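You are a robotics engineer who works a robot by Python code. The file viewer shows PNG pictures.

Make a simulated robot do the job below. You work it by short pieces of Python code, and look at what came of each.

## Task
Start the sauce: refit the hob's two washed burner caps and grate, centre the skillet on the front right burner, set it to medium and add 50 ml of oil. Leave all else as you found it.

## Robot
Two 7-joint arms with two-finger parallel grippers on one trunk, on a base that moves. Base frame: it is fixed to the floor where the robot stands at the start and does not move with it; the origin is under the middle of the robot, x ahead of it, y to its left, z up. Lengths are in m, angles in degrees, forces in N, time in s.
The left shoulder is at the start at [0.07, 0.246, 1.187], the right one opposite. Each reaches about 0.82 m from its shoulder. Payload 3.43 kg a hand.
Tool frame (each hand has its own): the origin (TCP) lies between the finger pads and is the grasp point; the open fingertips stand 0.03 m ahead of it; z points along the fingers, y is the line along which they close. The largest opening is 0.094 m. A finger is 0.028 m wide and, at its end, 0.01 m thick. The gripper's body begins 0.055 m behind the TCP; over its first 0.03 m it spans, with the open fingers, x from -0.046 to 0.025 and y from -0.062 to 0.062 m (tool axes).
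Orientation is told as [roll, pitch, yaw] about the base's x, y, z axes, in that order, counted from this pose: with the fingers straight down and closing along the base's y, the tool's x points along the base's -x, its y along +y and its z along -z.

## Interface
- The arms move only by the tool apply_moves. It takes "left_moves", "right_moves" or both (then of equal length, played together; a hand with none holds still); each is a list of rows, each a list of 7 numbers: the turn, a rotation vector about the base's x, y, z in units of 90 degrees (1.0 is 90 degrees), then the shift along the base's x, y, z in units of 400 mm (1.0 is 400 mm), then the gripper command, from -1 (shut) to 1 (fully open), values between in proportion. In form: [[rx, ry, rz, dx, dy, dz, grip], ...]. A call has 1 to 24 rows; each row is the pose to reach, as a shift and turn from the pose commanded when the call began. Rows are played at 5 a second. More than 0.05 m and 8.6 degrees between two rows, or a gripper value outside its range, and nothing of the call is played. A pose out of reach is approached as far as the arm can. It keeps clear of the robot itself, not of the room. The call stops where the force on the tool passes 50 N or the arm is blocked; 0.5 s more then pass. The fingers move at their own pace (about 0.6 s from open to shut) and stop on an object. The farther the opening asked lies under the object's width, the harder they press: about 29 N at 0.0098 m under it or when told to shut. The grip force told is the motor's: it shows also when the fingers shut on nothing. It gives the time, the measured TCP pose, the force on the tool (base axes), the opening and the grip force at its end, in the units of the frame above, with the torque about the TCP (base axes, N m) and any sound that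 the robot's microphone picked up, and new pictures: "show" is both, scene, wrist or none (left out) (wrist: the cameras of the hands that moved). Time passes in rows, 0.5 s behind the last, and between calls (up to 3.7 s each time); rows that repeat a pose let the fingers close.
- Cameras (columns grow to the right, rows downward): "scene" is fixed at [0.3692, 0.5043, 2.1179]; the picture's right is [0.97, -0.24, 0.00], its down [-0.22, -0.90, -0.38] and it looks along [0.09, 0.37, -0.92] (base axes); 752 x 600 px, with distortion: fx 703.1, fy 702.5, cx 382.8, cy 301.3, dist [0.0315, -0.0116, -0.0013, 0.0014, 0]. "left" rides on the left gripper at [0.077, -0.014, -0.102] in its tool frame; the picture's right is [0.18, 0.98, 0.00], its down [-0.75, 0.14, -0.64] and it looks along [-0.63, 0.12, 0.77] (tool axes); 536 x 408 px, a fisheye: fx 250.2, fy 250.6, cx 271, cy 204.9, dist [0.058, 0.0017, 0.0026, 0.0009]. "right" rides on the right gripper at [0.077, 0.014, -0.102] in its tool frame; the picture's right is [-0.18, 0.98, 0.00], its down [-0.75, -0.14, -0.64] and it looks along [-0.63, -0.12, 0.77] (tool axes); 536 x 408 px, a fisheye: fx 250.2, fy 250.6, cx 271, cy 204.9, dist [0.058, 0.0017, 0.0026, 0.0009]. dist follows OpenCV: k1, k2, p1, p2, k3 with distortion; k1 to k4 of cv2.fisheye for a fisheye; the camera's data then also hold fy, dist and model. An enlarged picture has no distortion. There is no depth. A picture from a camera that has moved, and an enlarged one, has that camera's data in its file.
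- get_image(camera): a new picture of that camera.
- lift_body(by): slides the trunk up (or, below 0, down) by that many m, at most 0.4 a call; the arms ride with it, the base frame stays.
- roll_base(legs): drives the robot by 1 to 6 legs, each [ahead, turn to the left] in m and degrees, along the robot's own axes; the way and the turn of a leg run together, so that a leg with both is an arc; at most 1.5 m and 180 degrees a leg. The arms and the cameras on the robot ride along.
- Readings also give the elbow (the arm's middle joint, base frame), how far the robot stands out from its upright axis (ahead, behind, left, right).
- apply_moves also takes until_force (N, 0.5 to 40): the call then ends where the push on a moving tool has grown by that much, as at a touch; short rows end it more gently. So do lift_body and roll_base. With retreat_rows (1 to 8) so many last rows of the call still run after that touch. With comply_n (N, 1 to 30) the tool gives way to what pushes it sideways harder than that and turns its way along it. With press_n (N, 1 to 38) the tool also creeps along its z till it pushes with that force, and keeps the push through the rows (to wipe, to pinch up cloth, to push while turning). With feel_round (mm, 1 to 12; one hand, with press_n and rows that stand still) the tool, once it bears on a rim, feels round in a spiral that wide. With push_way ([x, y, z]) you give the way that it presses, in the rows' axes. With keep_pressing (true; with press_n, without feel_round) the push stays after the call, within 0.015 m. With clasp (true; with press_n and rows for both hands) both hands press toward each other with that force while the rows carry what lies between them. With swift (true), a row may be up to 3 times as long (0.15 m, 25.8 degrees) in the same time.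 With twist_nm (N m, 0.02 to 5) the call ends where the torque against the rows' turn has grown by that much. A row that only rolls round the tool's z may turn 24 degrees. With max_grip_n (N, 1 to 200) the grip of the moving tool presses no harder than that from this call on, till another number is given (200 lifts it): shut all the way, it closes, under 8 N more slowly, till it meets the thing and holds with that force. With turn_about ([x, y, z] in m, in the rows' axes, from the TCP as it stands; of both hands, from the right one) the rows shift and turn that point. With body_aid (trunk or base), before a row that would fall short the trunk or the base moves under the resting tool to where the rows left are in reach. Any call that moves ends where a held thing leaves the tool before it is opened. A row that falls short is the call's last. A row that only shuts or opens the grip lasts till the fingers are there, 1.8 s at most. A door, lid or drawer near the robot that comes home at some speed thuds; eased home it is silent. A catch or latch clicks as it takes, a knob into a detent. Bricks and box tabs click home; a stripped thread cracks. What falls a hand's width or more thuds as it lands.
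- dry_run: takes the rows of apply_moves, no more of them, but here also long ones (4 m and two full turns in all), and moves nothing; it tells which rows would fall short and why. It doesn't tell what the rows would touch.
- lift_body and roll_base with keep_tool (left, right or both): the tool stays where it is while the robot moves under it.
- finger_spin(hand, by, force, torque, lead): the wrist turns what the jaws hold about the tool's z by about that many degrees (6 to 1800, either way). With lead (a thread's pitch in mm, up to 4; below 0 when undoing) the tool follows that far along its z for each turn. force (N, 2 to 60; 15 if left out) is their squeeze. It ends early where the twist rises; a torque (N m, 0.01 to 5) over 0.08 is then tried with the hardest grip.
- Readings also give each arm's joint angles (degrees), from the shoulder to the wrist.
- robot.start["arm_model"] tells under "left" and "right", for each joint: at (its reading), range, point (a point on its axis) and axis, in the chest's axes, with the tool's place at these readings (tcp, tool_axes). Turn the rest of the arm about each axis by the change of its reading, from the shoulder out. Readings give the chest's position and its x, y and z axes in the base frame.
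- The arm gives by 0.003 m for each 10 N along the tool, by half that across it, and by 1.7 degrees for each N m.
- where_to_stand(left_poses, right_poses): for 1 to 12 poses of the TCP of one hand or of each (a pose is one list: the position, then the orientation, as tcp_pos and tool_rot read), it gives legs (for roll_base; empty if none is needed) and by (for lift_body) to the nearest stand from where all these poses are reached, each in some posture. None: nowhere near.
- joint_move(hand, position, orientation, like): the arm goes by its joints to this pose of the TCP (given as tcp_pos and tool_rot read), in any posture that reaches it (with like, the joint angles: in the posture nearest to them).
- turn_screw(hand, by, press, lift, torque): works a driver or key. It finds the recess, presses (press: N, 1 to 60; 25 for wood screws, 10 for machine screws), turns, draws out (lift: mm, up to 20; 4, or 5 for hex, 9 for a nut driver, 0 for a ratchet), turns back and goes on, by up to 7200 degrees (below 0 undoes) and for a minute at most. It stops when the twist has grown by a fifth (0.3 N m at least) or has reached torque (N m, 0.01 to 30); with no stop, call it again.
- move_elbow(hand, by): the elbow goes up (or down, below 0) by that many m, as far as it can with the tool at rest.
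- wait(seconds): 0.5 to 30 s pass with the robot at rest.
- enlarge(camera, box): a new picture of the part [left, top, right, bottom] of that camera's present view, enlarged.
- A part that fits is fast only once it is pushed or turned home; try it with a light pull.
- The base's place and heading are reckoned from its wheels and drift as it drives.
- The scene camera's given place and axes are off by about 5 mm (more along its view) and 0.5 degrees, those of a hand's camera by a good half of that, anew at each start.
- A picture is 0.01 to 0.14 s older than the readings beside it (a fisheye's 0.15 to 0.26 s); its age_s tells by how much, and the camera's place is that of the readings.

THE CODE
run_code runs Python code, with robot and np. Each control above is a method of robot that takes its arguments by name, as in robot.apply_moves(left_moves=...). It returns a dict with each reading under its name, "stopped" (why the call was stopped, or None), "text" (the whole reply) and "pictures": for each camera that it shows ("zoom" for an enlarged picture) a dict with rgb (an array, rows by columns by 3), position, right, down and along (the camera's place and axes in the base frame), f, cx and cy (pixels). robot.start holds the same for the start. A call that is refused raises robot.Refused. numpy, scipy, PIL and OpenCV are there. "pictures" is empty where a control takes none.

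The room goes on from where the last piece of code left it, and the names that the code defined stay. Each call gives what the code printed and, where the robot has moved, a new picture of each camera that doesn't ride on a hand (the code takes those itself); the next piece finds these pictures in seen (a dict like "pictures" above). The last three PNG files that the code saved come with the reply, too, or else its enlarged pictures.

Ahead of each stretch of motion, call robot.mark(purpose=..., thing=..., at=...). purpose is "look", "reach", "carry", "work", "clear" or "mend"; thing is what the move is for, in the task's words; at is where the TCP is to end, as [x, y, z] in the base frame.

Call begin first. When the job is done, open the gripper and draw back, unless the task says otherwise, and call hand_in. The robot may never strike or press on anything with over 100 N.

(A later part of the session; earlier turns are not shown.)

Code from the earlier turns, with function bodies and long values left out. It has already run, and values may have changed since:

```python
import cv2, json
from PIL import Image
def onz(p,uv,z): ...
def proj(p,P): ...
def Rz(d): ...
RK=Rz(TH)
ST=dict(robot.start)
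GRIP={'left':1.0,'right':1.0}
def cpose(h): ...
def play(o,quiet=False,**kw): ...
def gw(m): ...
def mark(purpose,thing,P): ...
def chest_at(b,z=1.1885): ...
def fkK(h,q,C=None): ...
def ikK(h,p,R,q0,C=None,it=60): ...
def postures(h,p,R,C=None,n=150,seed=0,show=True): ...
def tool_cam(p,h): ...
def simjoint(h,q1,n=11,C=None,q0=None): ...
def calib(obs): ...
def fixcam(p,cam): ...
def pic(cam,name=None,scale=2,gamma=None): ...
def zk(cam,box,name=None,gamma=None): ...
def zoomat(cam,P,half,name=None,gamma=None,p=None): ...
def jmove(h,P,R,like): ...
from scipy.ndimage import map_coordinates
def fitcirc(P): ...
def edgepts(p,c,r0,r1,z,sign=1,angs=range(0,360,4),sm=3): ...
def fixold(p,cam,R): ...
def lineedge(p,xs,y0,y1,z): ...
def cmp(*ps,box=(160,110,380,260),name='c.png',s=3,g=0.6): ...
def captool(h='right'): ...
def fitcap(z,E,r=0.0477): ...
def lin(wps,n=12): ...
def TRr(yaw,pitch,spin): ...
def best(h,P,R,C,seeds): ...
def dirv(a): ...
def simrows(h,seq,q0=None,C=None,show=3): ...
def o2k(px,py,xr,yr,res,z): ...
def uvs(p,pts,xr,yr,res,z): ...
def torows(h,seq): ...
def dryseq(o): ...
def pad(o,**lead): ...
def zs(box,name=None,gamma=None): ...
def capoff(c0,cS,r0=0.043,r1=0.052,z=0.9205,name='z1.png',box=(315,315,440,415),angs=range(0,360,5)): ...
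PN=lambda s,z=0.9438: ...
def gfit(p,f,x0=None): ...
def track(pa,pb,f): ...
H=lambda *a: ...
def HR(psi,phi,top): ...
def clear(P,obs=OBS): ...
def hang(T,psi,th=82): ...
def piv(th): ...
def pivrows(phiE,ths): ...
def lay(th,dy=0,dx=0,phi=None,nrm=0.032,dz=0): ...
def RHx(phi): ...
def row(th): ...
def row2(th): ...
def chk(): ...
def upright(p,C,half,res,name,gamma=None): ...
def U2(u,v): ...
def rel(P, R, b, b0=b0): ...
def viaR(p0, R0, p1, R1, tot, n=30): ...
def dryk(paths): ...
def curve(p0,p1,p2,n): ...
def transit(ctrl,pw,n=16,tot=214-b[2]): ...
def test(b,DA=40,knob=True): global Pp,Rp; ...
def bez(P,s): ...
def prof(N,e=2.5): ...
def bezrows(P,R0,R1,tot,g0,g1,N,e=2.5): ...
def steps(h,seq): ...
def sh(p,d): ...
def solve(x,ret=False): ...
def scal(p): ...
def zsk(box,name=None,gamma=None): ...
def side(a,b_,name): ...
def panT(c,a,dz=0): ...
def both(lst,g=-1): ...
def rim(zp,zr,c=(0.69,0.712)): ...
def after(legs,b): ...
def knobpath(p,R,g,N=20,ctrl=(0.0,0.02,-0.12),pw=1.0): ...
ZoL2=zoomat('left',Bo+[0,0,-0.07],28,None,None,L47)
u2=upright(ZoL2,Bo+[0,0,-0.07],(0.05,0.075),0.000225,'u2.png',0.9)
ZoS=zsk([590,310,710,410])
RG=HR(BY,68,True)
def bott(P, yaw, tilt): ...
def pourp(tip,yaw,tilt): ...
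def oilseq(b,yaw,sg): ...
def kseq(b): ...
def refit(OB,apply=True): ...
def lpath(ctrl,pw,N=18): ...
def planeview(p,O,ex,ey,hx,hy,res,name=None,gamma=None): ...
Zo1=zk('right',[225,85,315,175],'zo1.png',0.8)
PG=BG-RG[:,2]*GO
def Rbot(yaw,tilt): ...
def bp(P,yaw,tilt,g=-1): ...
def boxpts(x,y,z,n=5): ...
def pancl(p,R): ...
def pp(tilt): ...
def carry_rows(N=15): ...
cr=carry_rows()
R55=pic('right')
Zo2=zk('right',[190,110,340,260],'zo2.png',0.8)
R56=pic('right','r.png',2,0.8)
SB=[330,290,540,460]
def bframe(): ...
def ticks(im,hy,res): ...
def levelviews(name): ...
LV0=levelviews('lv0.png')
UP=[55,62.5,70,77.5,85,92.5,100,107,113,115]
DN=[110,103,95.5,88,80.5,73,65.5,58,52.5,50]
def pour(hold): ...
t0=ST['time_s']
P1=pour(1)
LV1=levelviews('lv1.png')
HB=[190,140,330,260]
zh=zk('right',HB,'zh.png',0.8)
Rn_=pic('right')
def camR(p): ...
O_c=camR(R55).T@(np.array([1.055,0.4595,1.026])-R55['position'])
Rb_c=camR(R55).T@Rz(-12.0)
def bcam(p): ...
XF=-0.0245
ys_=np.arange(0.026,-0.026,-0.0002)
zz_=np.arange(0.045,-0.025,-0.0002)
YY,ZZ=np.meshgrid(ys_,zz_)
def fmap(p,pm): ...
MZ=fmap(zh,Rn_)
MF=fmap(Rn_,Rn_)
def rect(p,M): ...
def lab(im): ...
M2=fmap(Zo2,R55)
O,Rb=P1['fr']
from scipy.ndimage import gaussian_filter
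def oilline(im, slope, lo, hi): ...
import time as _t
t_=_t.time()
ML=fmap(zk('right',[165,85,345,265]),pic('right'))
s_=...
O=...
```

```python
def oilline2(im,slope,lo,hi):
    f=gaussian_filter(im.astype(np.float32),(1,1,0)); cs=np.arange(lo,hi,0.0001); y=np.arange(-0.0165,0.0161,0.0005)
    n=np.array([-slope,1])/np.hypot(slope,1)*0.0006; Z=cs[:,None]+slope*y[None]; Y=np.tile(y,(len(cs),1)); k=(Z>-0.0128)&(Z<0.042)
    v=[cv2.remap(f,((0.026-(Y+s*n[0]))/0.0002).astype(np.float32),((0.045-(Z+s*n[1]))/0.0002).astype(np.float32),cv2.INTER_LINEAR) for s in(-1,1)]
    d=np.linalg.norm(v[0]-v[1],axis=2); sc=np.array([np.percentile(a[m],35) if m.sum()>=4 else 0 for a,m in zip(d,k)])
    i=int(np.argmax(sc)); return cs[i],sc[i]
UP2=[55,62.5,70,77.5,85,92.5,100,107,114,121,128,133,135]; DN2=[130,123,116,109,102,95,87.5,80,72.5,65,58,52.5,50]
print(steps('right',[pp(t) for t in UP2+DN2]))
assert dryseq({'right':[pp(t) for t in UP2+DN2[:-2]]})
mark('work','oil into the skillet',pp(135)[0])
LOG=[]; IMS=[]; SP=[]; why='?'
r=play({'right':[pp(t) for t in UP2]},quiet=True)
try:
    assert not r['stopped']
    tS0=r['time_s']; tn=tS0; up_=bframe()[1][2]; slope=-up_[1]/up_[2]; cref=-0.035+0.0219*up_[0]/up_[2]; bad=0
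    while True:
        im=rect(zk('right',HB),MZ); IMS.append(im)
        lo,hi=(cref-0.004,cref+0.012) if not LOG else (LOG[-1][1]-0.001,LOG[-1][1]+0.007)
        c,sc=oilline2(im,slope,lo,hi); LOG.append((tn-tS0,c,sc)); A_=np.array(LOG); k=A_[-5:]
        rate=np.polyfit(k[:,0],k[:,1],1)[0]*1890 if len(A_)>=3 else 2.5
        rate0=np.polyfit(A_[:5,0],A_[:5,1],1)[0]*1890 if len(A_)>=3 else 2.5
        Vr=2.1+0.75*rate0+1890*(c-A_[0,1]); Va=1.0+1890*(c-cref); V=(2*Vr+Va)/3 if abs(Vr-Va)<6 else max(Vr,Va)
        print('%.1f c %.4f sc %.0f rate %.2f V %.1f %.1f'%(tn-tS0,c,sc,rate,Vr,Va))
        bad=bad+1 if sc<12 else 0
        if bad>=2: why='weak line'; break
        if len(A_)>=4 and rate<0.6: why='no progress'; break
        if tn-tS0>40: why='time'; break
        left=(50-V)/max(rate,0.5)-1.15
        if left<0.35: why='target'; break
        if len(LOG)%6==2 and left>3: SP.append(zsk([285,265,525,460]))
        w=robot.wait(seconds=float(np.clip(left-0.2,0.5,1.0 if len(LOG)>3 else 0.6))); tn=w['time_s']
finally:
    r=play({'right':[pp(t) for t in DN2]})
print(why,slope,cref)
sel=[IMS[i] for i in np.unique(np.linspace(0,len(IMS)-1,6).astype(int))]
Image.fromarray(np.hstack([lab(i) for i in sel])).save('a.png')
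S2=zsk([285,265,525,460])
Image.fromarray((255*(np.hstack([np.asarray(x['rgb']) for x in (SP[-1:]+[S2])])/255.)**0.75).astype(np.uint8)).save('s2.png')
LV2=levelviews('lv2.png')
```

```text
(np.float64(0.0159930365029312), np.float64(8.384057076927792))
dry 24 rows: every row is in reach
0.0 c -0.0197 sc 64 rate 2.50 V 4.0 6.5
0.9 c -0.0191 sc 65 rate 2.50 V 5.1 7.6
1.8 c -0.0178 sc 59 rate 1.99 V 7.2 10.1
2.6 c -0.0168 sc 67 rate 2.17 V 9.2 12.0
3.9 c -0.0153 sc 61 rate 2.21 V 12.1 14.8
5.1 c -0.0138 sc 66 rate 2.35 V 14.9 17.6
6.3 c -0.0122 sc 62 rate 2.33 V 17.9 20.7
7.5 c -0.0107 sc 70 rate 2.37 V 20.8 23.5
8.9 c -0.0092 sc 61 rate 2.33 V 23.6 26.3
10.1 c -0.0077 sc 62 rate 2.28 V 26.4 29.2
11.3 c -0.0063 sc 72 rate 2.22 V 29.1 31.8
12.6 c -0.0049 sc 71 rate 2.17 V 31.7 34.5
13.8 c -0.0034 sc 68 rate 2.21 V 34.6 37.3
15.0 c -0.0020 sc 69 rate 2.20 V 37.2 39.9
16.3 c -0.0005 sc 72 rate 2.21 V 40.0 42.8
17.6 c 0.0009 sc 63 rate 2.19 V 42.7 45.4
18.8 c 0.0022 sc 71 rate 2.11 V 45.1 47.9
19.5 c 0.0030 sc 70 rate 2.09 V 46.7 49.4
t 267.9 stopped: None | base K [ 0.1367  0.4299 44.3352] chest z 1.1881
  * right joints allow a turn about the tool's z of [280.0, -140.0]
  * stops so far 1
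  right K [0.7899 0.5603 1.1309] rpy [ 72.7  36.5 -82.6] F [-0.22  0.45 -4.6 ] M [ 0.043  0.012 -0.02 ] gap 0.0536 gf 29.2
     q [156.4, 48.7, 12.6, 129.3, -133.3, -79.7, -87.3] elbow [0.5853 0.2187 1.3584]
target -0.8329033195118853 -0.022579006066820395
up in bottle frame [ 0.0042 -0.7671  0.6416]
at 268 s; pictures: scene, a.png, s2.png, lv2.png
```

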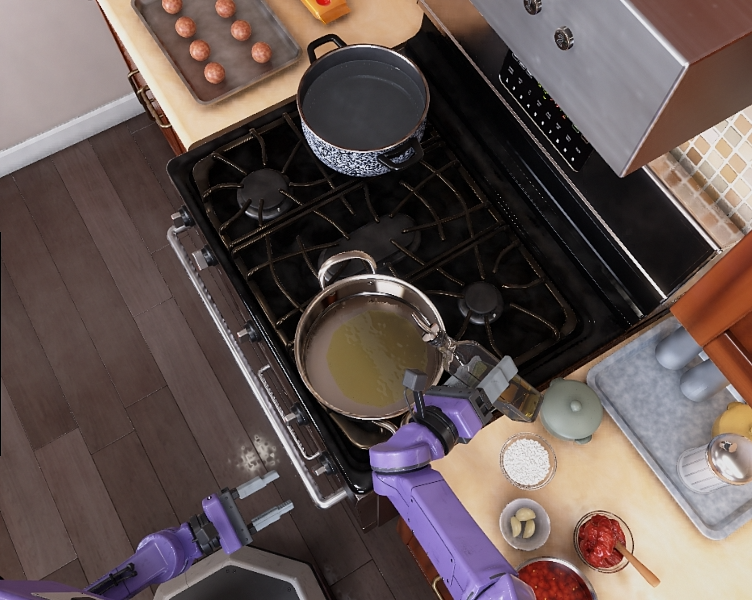

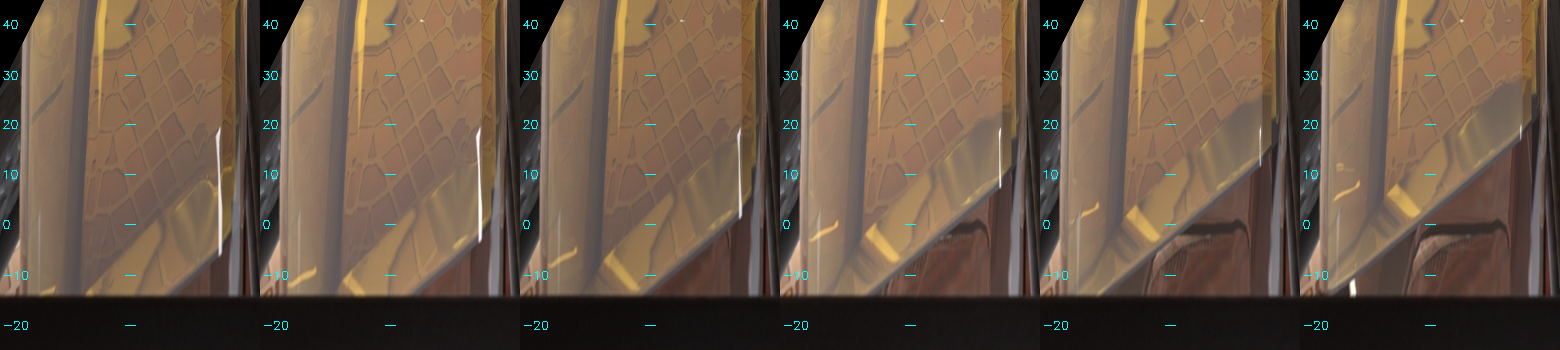

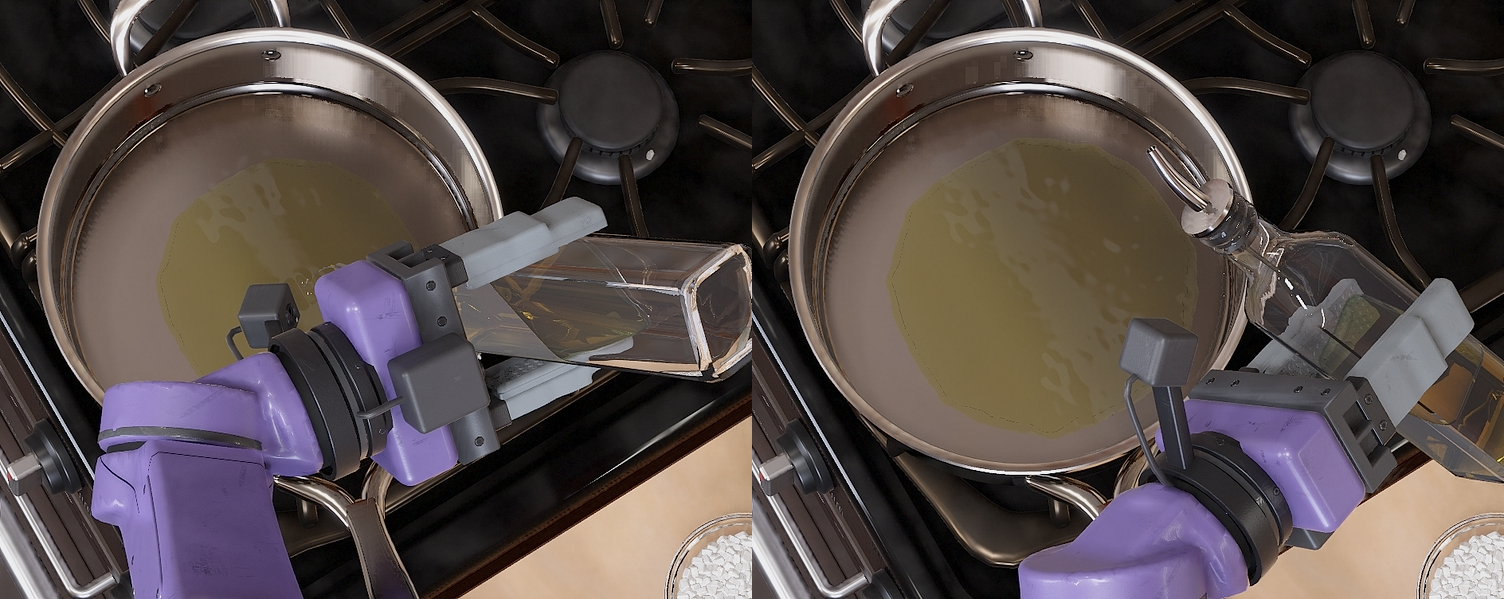

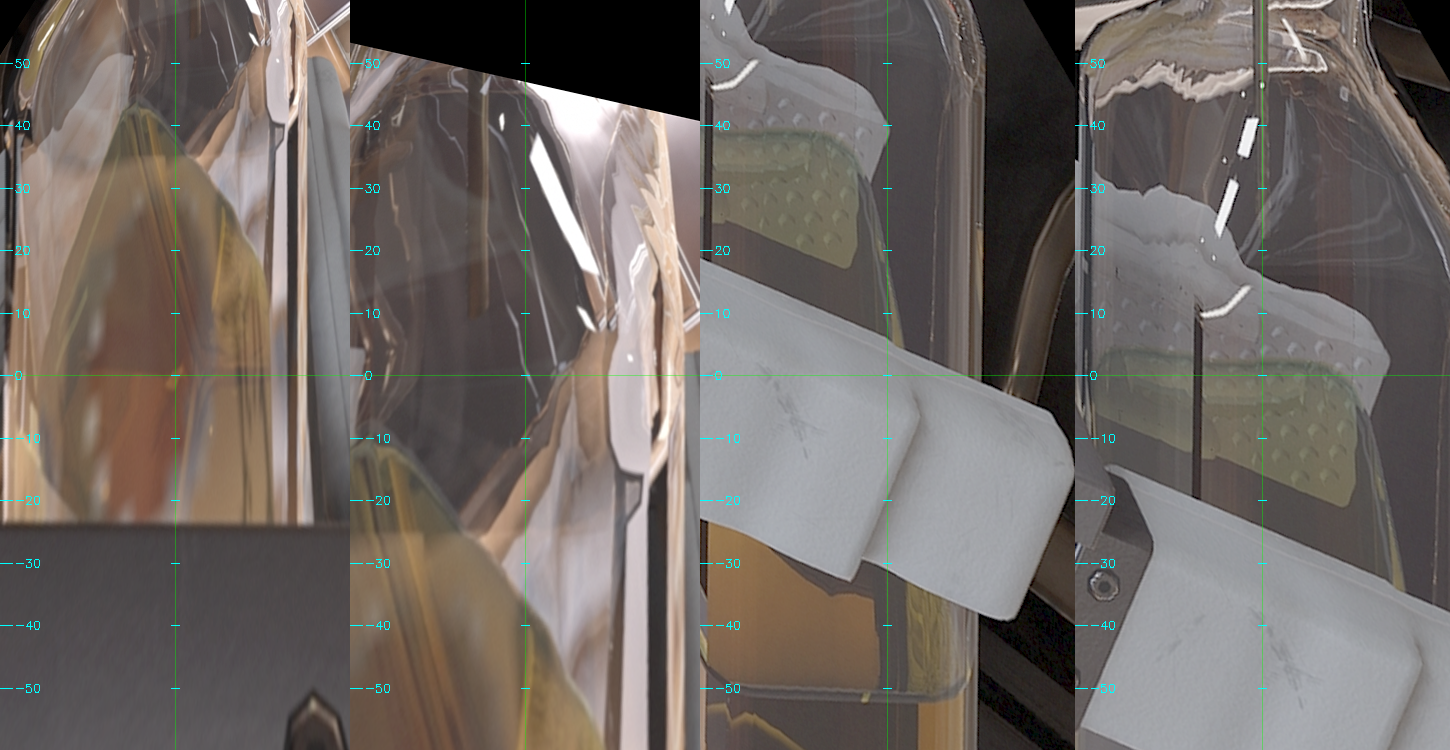

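```python
zz0=zk('right',[165,85,345,265]); O,Rb=bcam(pic('right'))
def withrgb(p,q): d=dict(p); d['rgb']=q['rgb']; return d
res=0.00016; hy=0.06
ims=[ticks(planeview(withrgb(zz0,L[0]),O+xf*Rb[:,0],-Rb[:,1],Rb[:,2],0.028,hy,res,None,0.8),hy,res) for xf in (XF,0.0215) for L in (LV0,LV2)]
Image.fromarray(np.hstack(ims)).save('a.png')
Image.fromarray((255*(np.hstack([np.asarray(L[1]['rgb']) for L in (LV0,LV2)])/255.)**0.55).astype(np.uint8)).save('b.png')
```

```text
at 268 s; pictures: a.png, b.png
```

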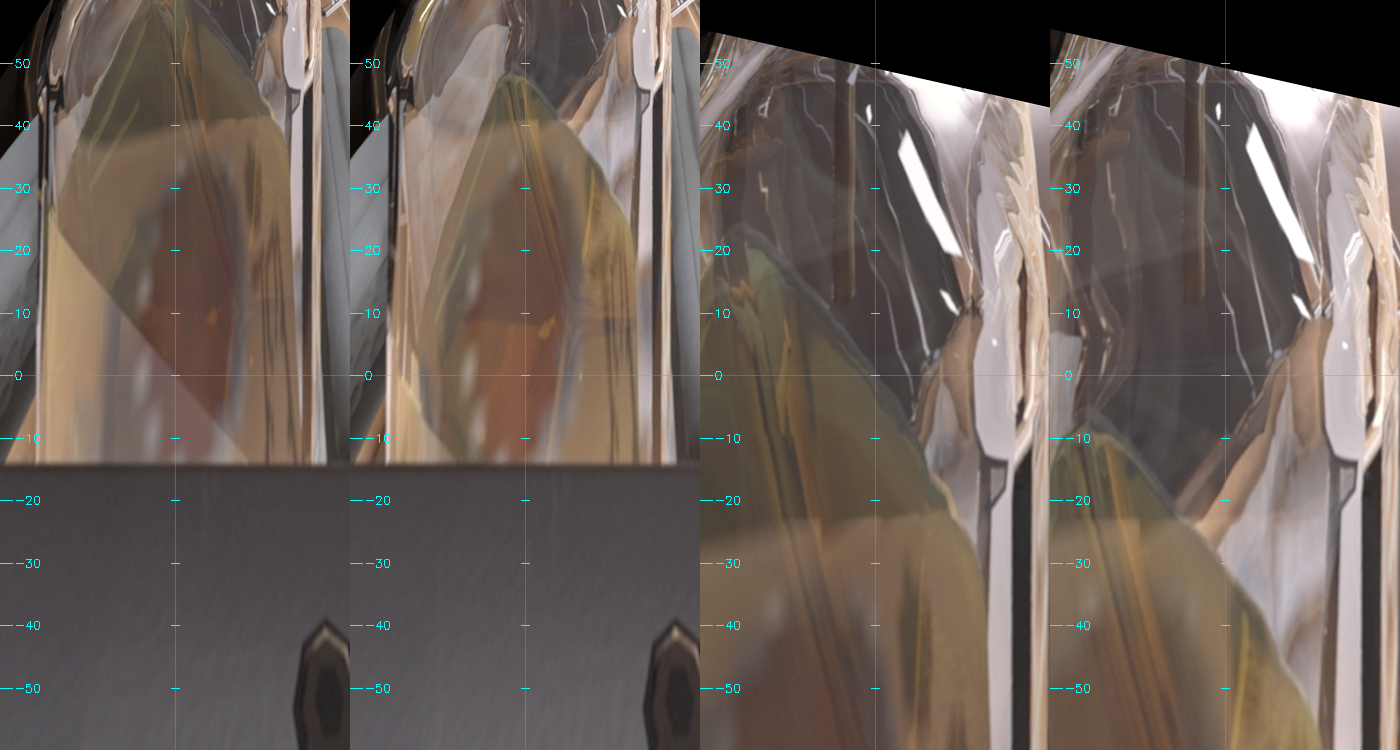

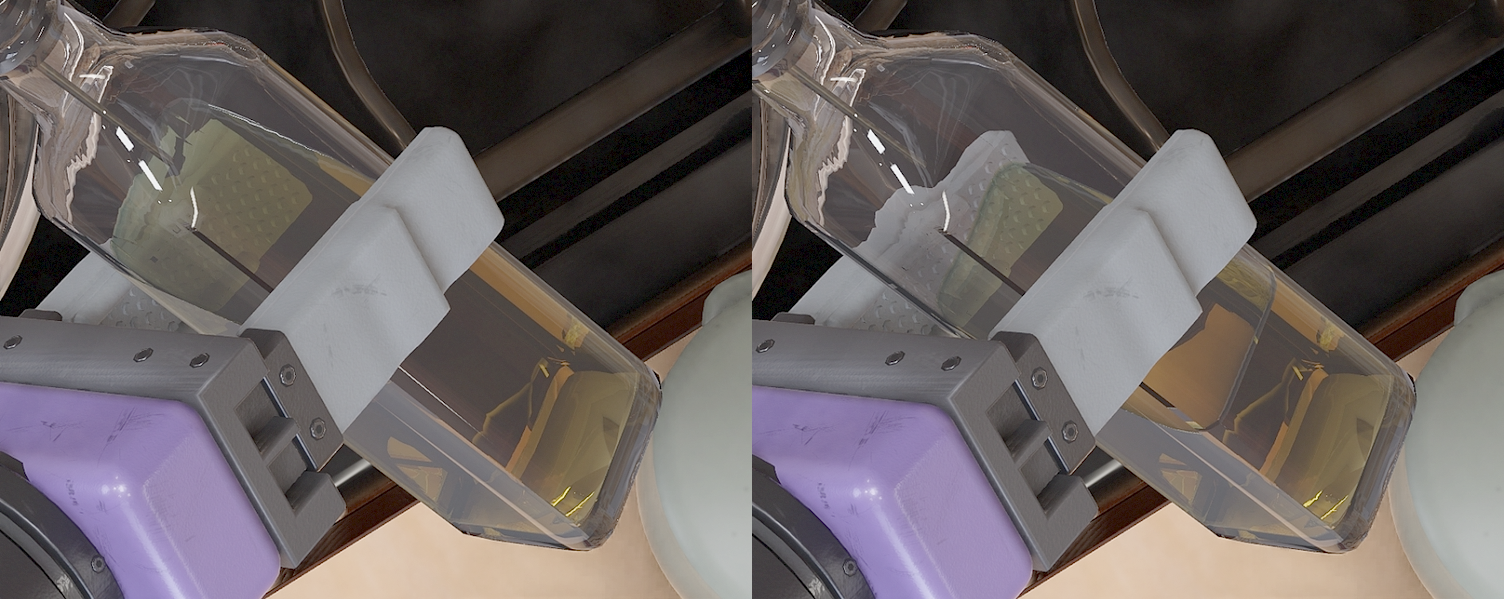

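```python
back=cr[-2::-1]+[(PG+[0,0,0.002],RG,-1),(PG,RG,-1)]
back=back[:-3]+[(PG+[0,0,0.010],RG,-1)]+back[-3:]
print(steps('right',back))
if dryseq({'right':back}):
    mark('carry','oil bottle',PG)
    r=play({'right':back})
    R57=pic('right','r.png',2,0.8); _=zsk([560,310,700,420],'so.png',0.8)
```

```text
(np.float64(0.031320602684802926), np.float64(7.309031092312381))
dry 17 rows: every row is in reach
t 271.6 stopped: None | base K [ 0.1367  0.4299 44.3352] chest z 1.188
  * right joints allow a turn about the tool's z of [240.0, -130.0]
  * stops so far 1
  right K [1.0496 0.4606 1.024 ] rpy [  0.6  67.8 168.7] F [-0.88  0.17 -3.2 ] M [0.014 0.018 0.01 ] gap 0.0536 gf 29.0
     q [113.4, 43.4, 25.1, 63.9, -119.3, -57.2, -52.4] elbow [0.6438 0.3126 1.252 ]
at 272 s; pictures: scene, r.png, so.png
```

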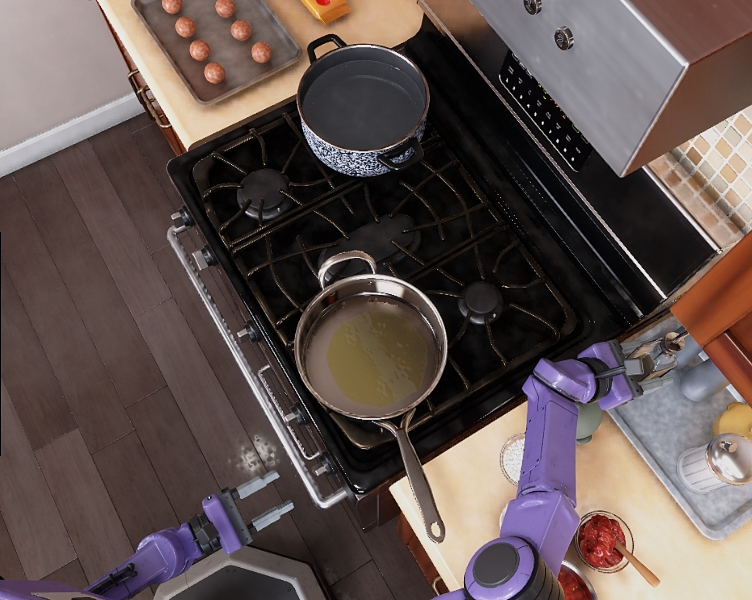

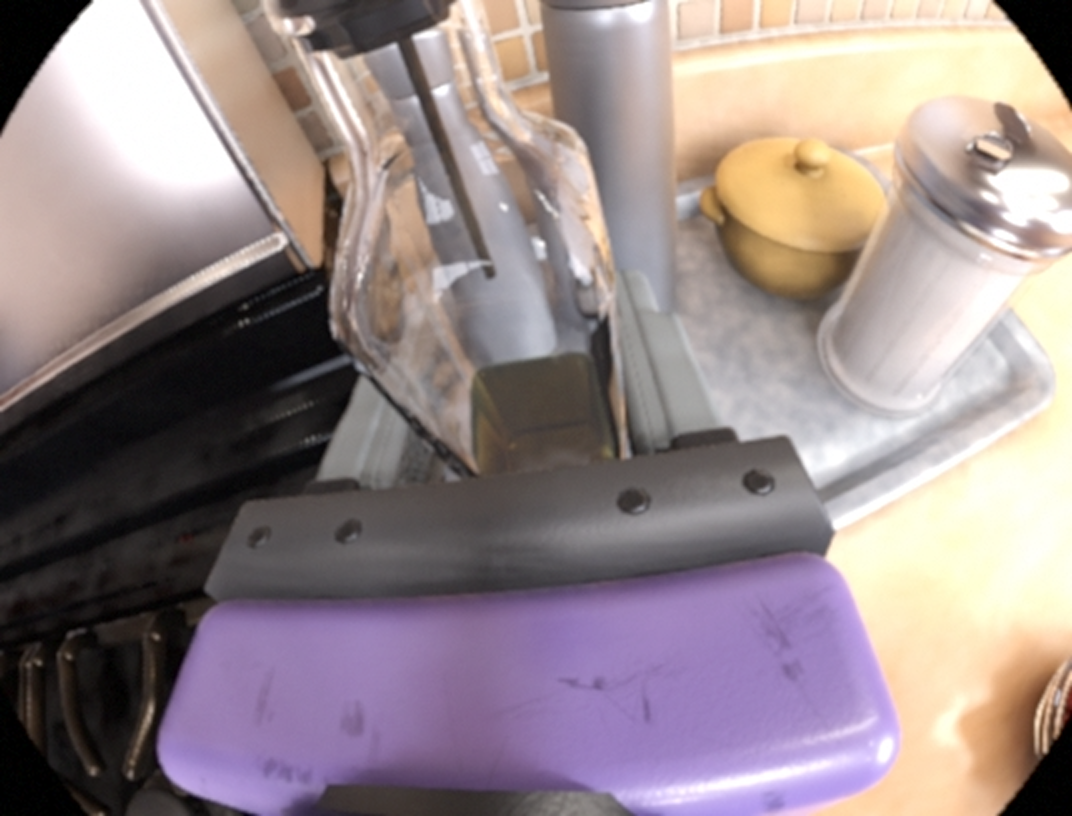

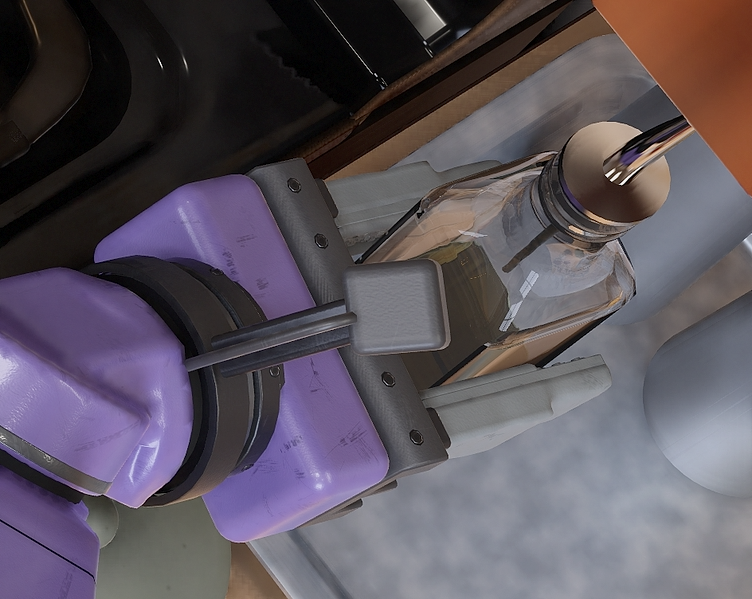

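```python
Pd=PG+[0,0.0005,-0.002]
r=play({'right':[(Pd,RG,-1)]*2},quiet=True); print(np.array(ST['right_ft_force'])@RK)
Pe=np.array([0.88,0.47,1.13])
mark('clear','oil bottle',Pe)
seq=[(Pd,RG,gw(0.066)),(Pd,RG,gw(0.078))]+bezrows([Pd,Pd-RG[:,2]*0.09,Pd-RG[:,2]*0.14,Pe],RG,RG,0,gw(0.082),gw(0.085),10)
r=play({'right':seq})
R58=pic('right','r.png',2,0.8)
ZoS2=zsk([590,310,710,410])
Image.fromarray((255*(np.hstack([np.asarray(x['rgb']) for x in (ZoS,ZoS2)])/255.)**0.7).astype(np.uint8)).save('b.png')
Of=np.array([1.0225,0.4585,1.026])
Image.fromarray(np.hstack([ticks(planeview(x,Of,Rz(-12)@[0,-1,0],np.array([0,0,1.]),0.03,0.06,0.00016,None,0.6),0.06,0.00016) for x in (ZoS,ZoS2)])).save('c.png')
```

```text
[1.194  0.3798 1.7   ]
t 276.6 stopped: None | base K [ 0.1367  0.4299 44.3352] chest z 1.187
  * right joints allow a turn about the tool's z of [220.0, -140.0]
  * stops so far 1
  right K [0.8791 0.4702 1.1291] rpy [ -0.4  67.9 167.7] F [ 0.85 -0.37  0.1 ] M [ 0.043  0.012 -0.01 ] gap 0.085 gf 0.1
     q [149.5, 55.3, 19.9, 111.0, -108.0, -94.8, -40.4] elbow [0.6033 0.214  1.3241]
at 277 s; pictures: scene, r.png, b.png, c.png
```

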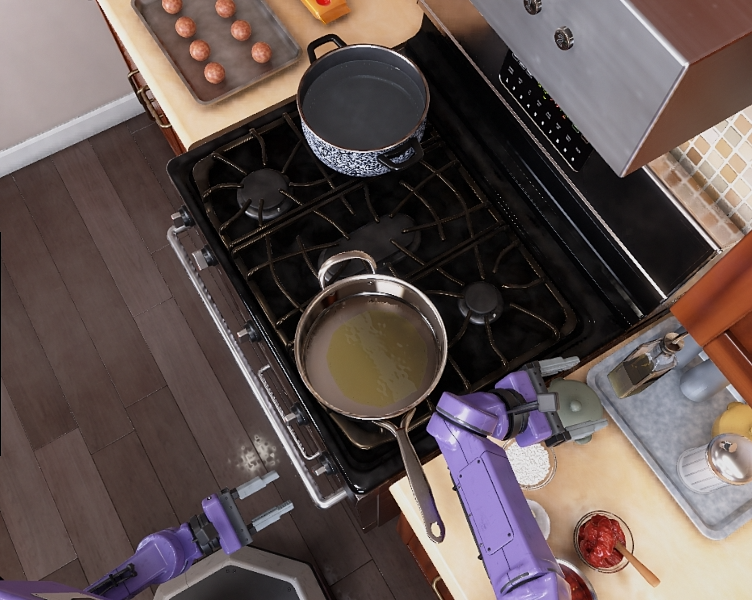

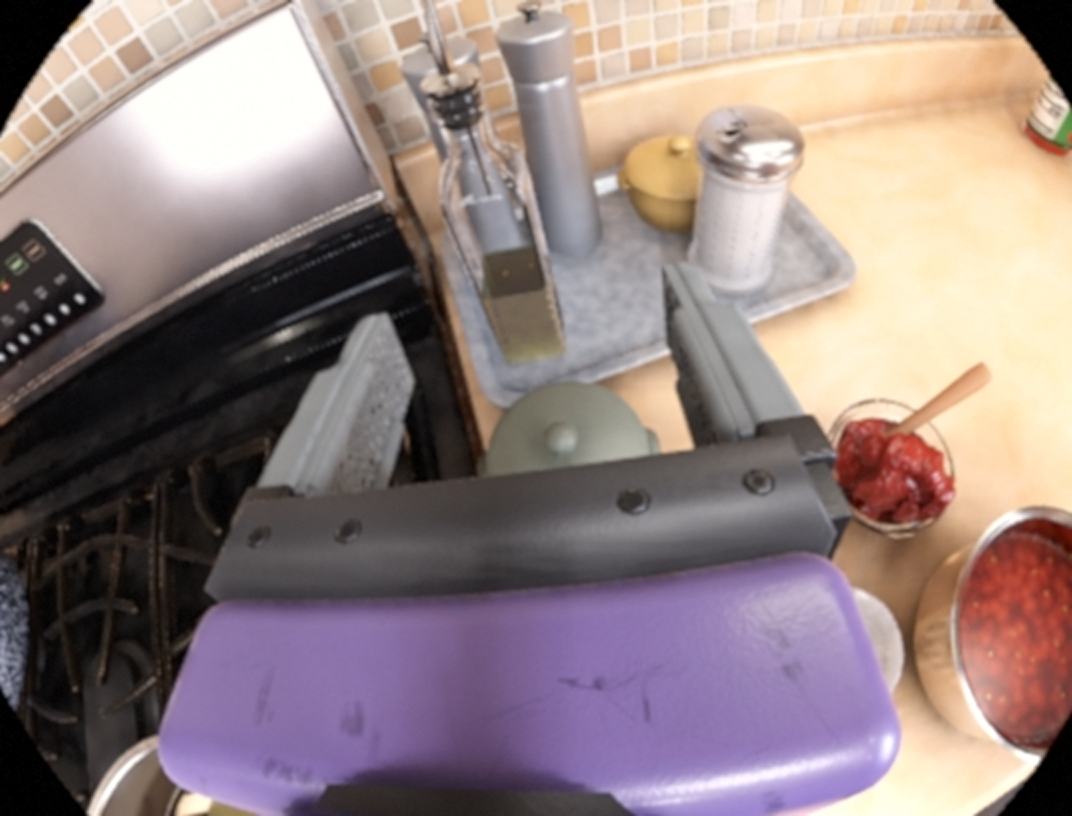

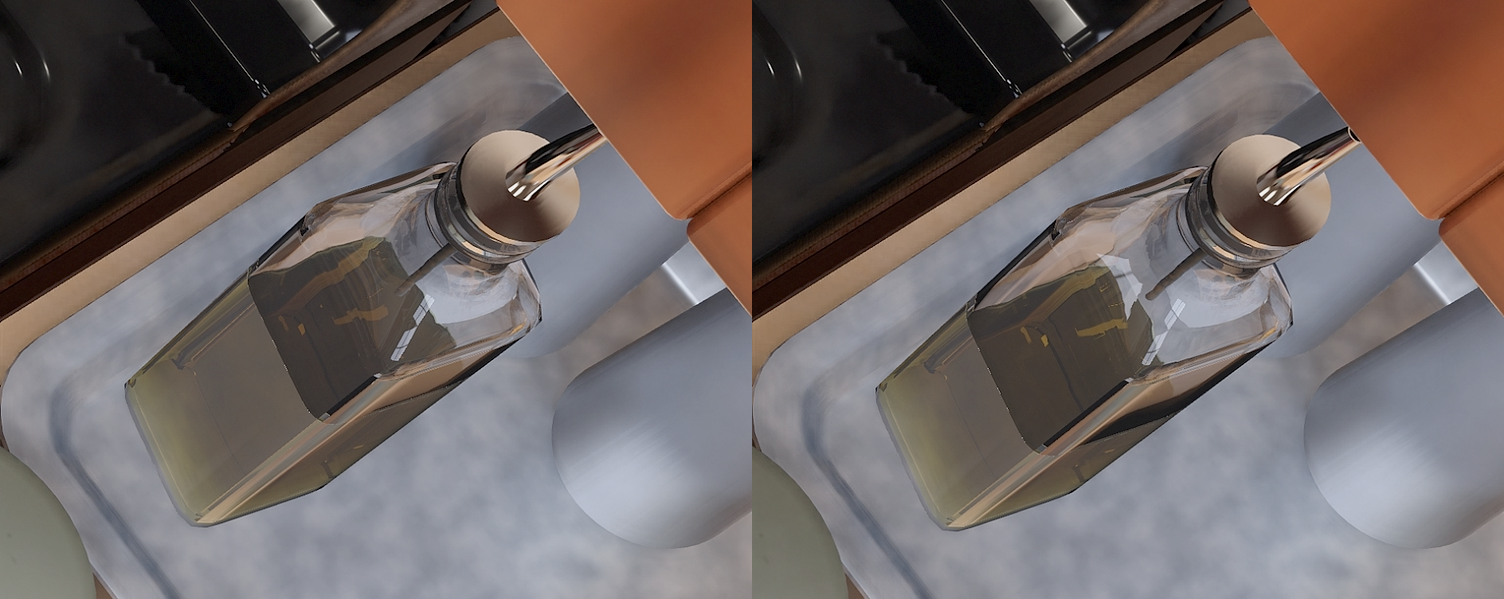

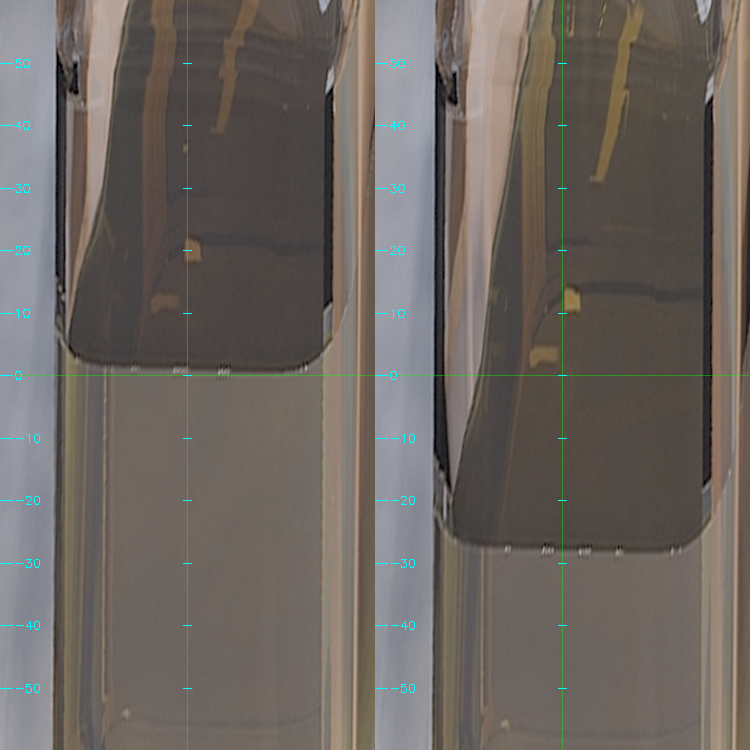

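```python
pL,RL=cpose('left'); Pe=pL+np.array([-0.065,0.02,0.007])
seq=[(pL+(Pe-pL)*u,RL,GRIP['left']+(1-GRIP['left'])*u) for u in prof(5,2)]
if dryseq({'left':seq}):
    mark('clear','front right burner knob',Pe); r=play({'left':seq})
L59=pic('left','l.png',2,0.7)
zp=zsk([270,250,510,450],'zp.png',0.7); print('pan rim',rim(zp,1.015))
a=robot.start['pictures']['scene']['rgb']; b_=robot.get_image(camera='scene')['pictures']['scene']['rgb']
Image.fromarray((255*(np.hstack([a,b_])/255.)**0.8).astype(np.uint8)).save('cmp.png')
```

```text
dry 5 rows: every row is in reach
t 278.0 stopped: None | base K [ 0.1367  0.4299 44.3352] chest z 1.1866
  * left joints allow a turn about the tool's z of [300.0, -100.0]
  * stops so far 1
  left K [0.3558 0.6328 0.8547] rpy [-74.2  66.9 104.3] F [-0.19 -0.98  0.2 ] M [-0.006  0.022  0.05 ] gap 0.0937 gf 0.1
     q [-27.3, 34.0, 134.5, 123.9, -105.2, 11.7, 79.4] elbow [-0.1547  0.687   0.9588]
pan rim (array([0.6884, 0.7132]), np.float64(0.12566140616551572), 0.0001253669796017487)
at 278 s; pictures: scene, l.png, zp.png, cmp.png
```

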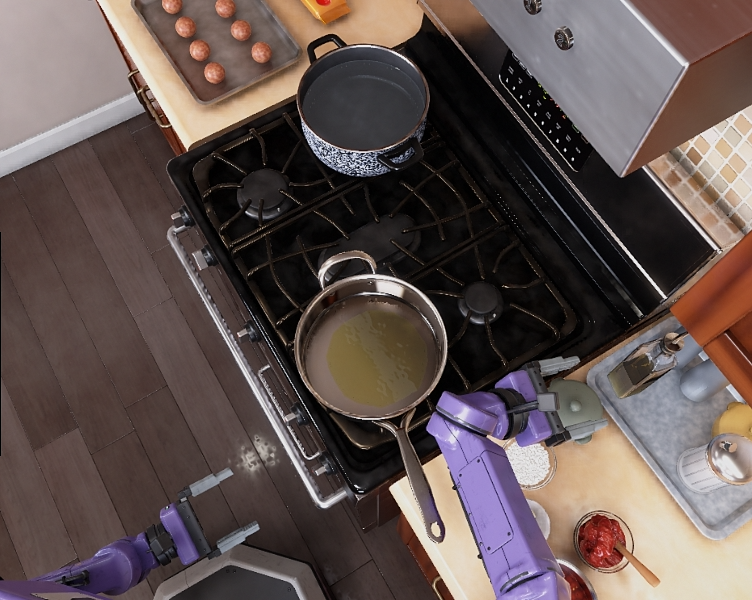

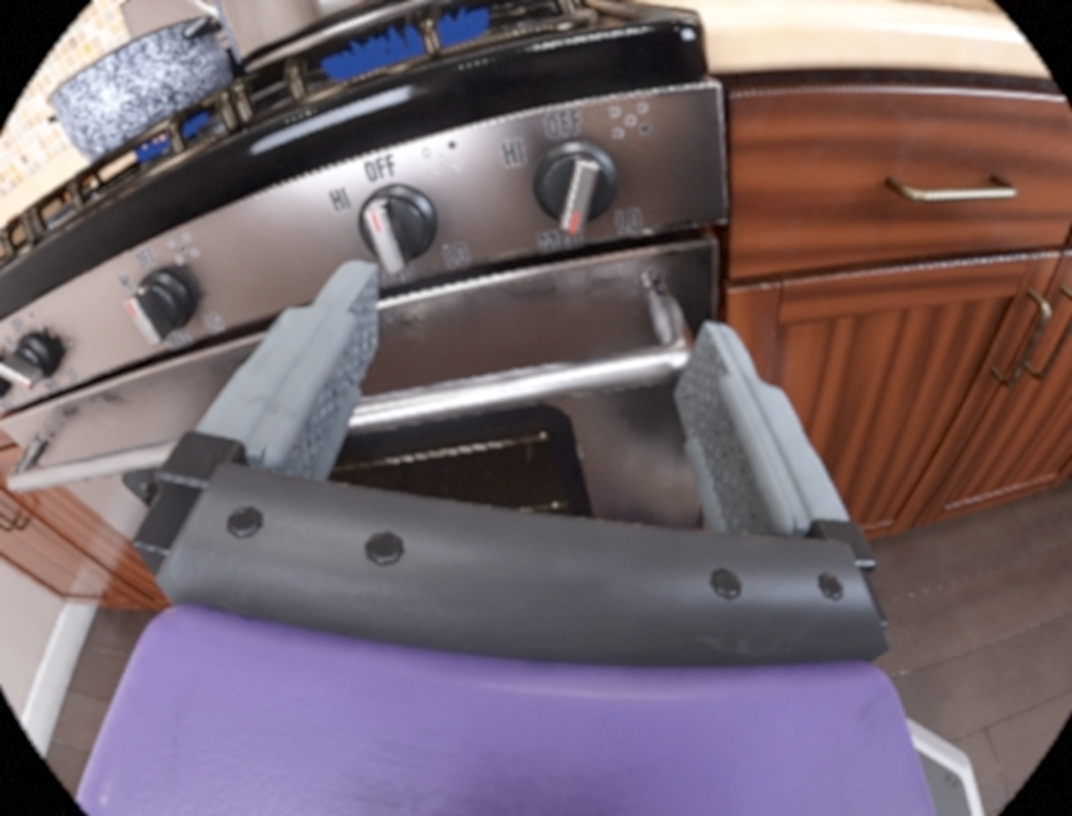

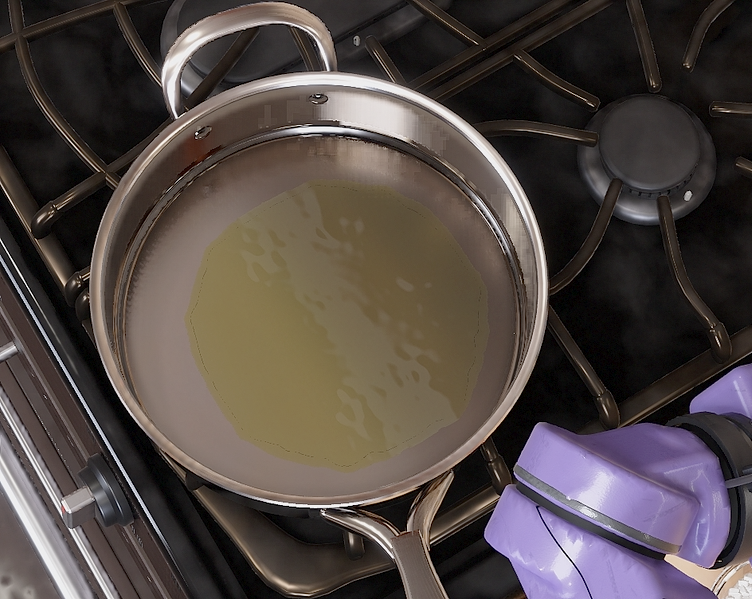

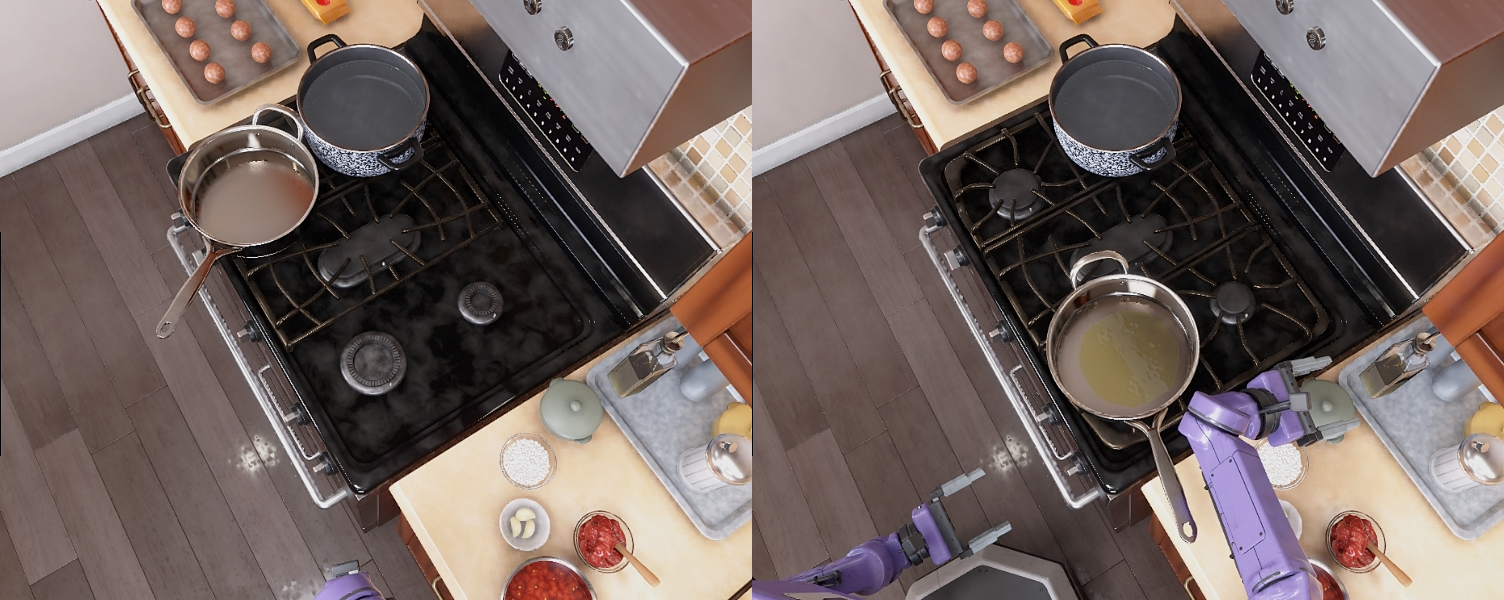

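Request:
hand_in()

```text
Handed in.
```

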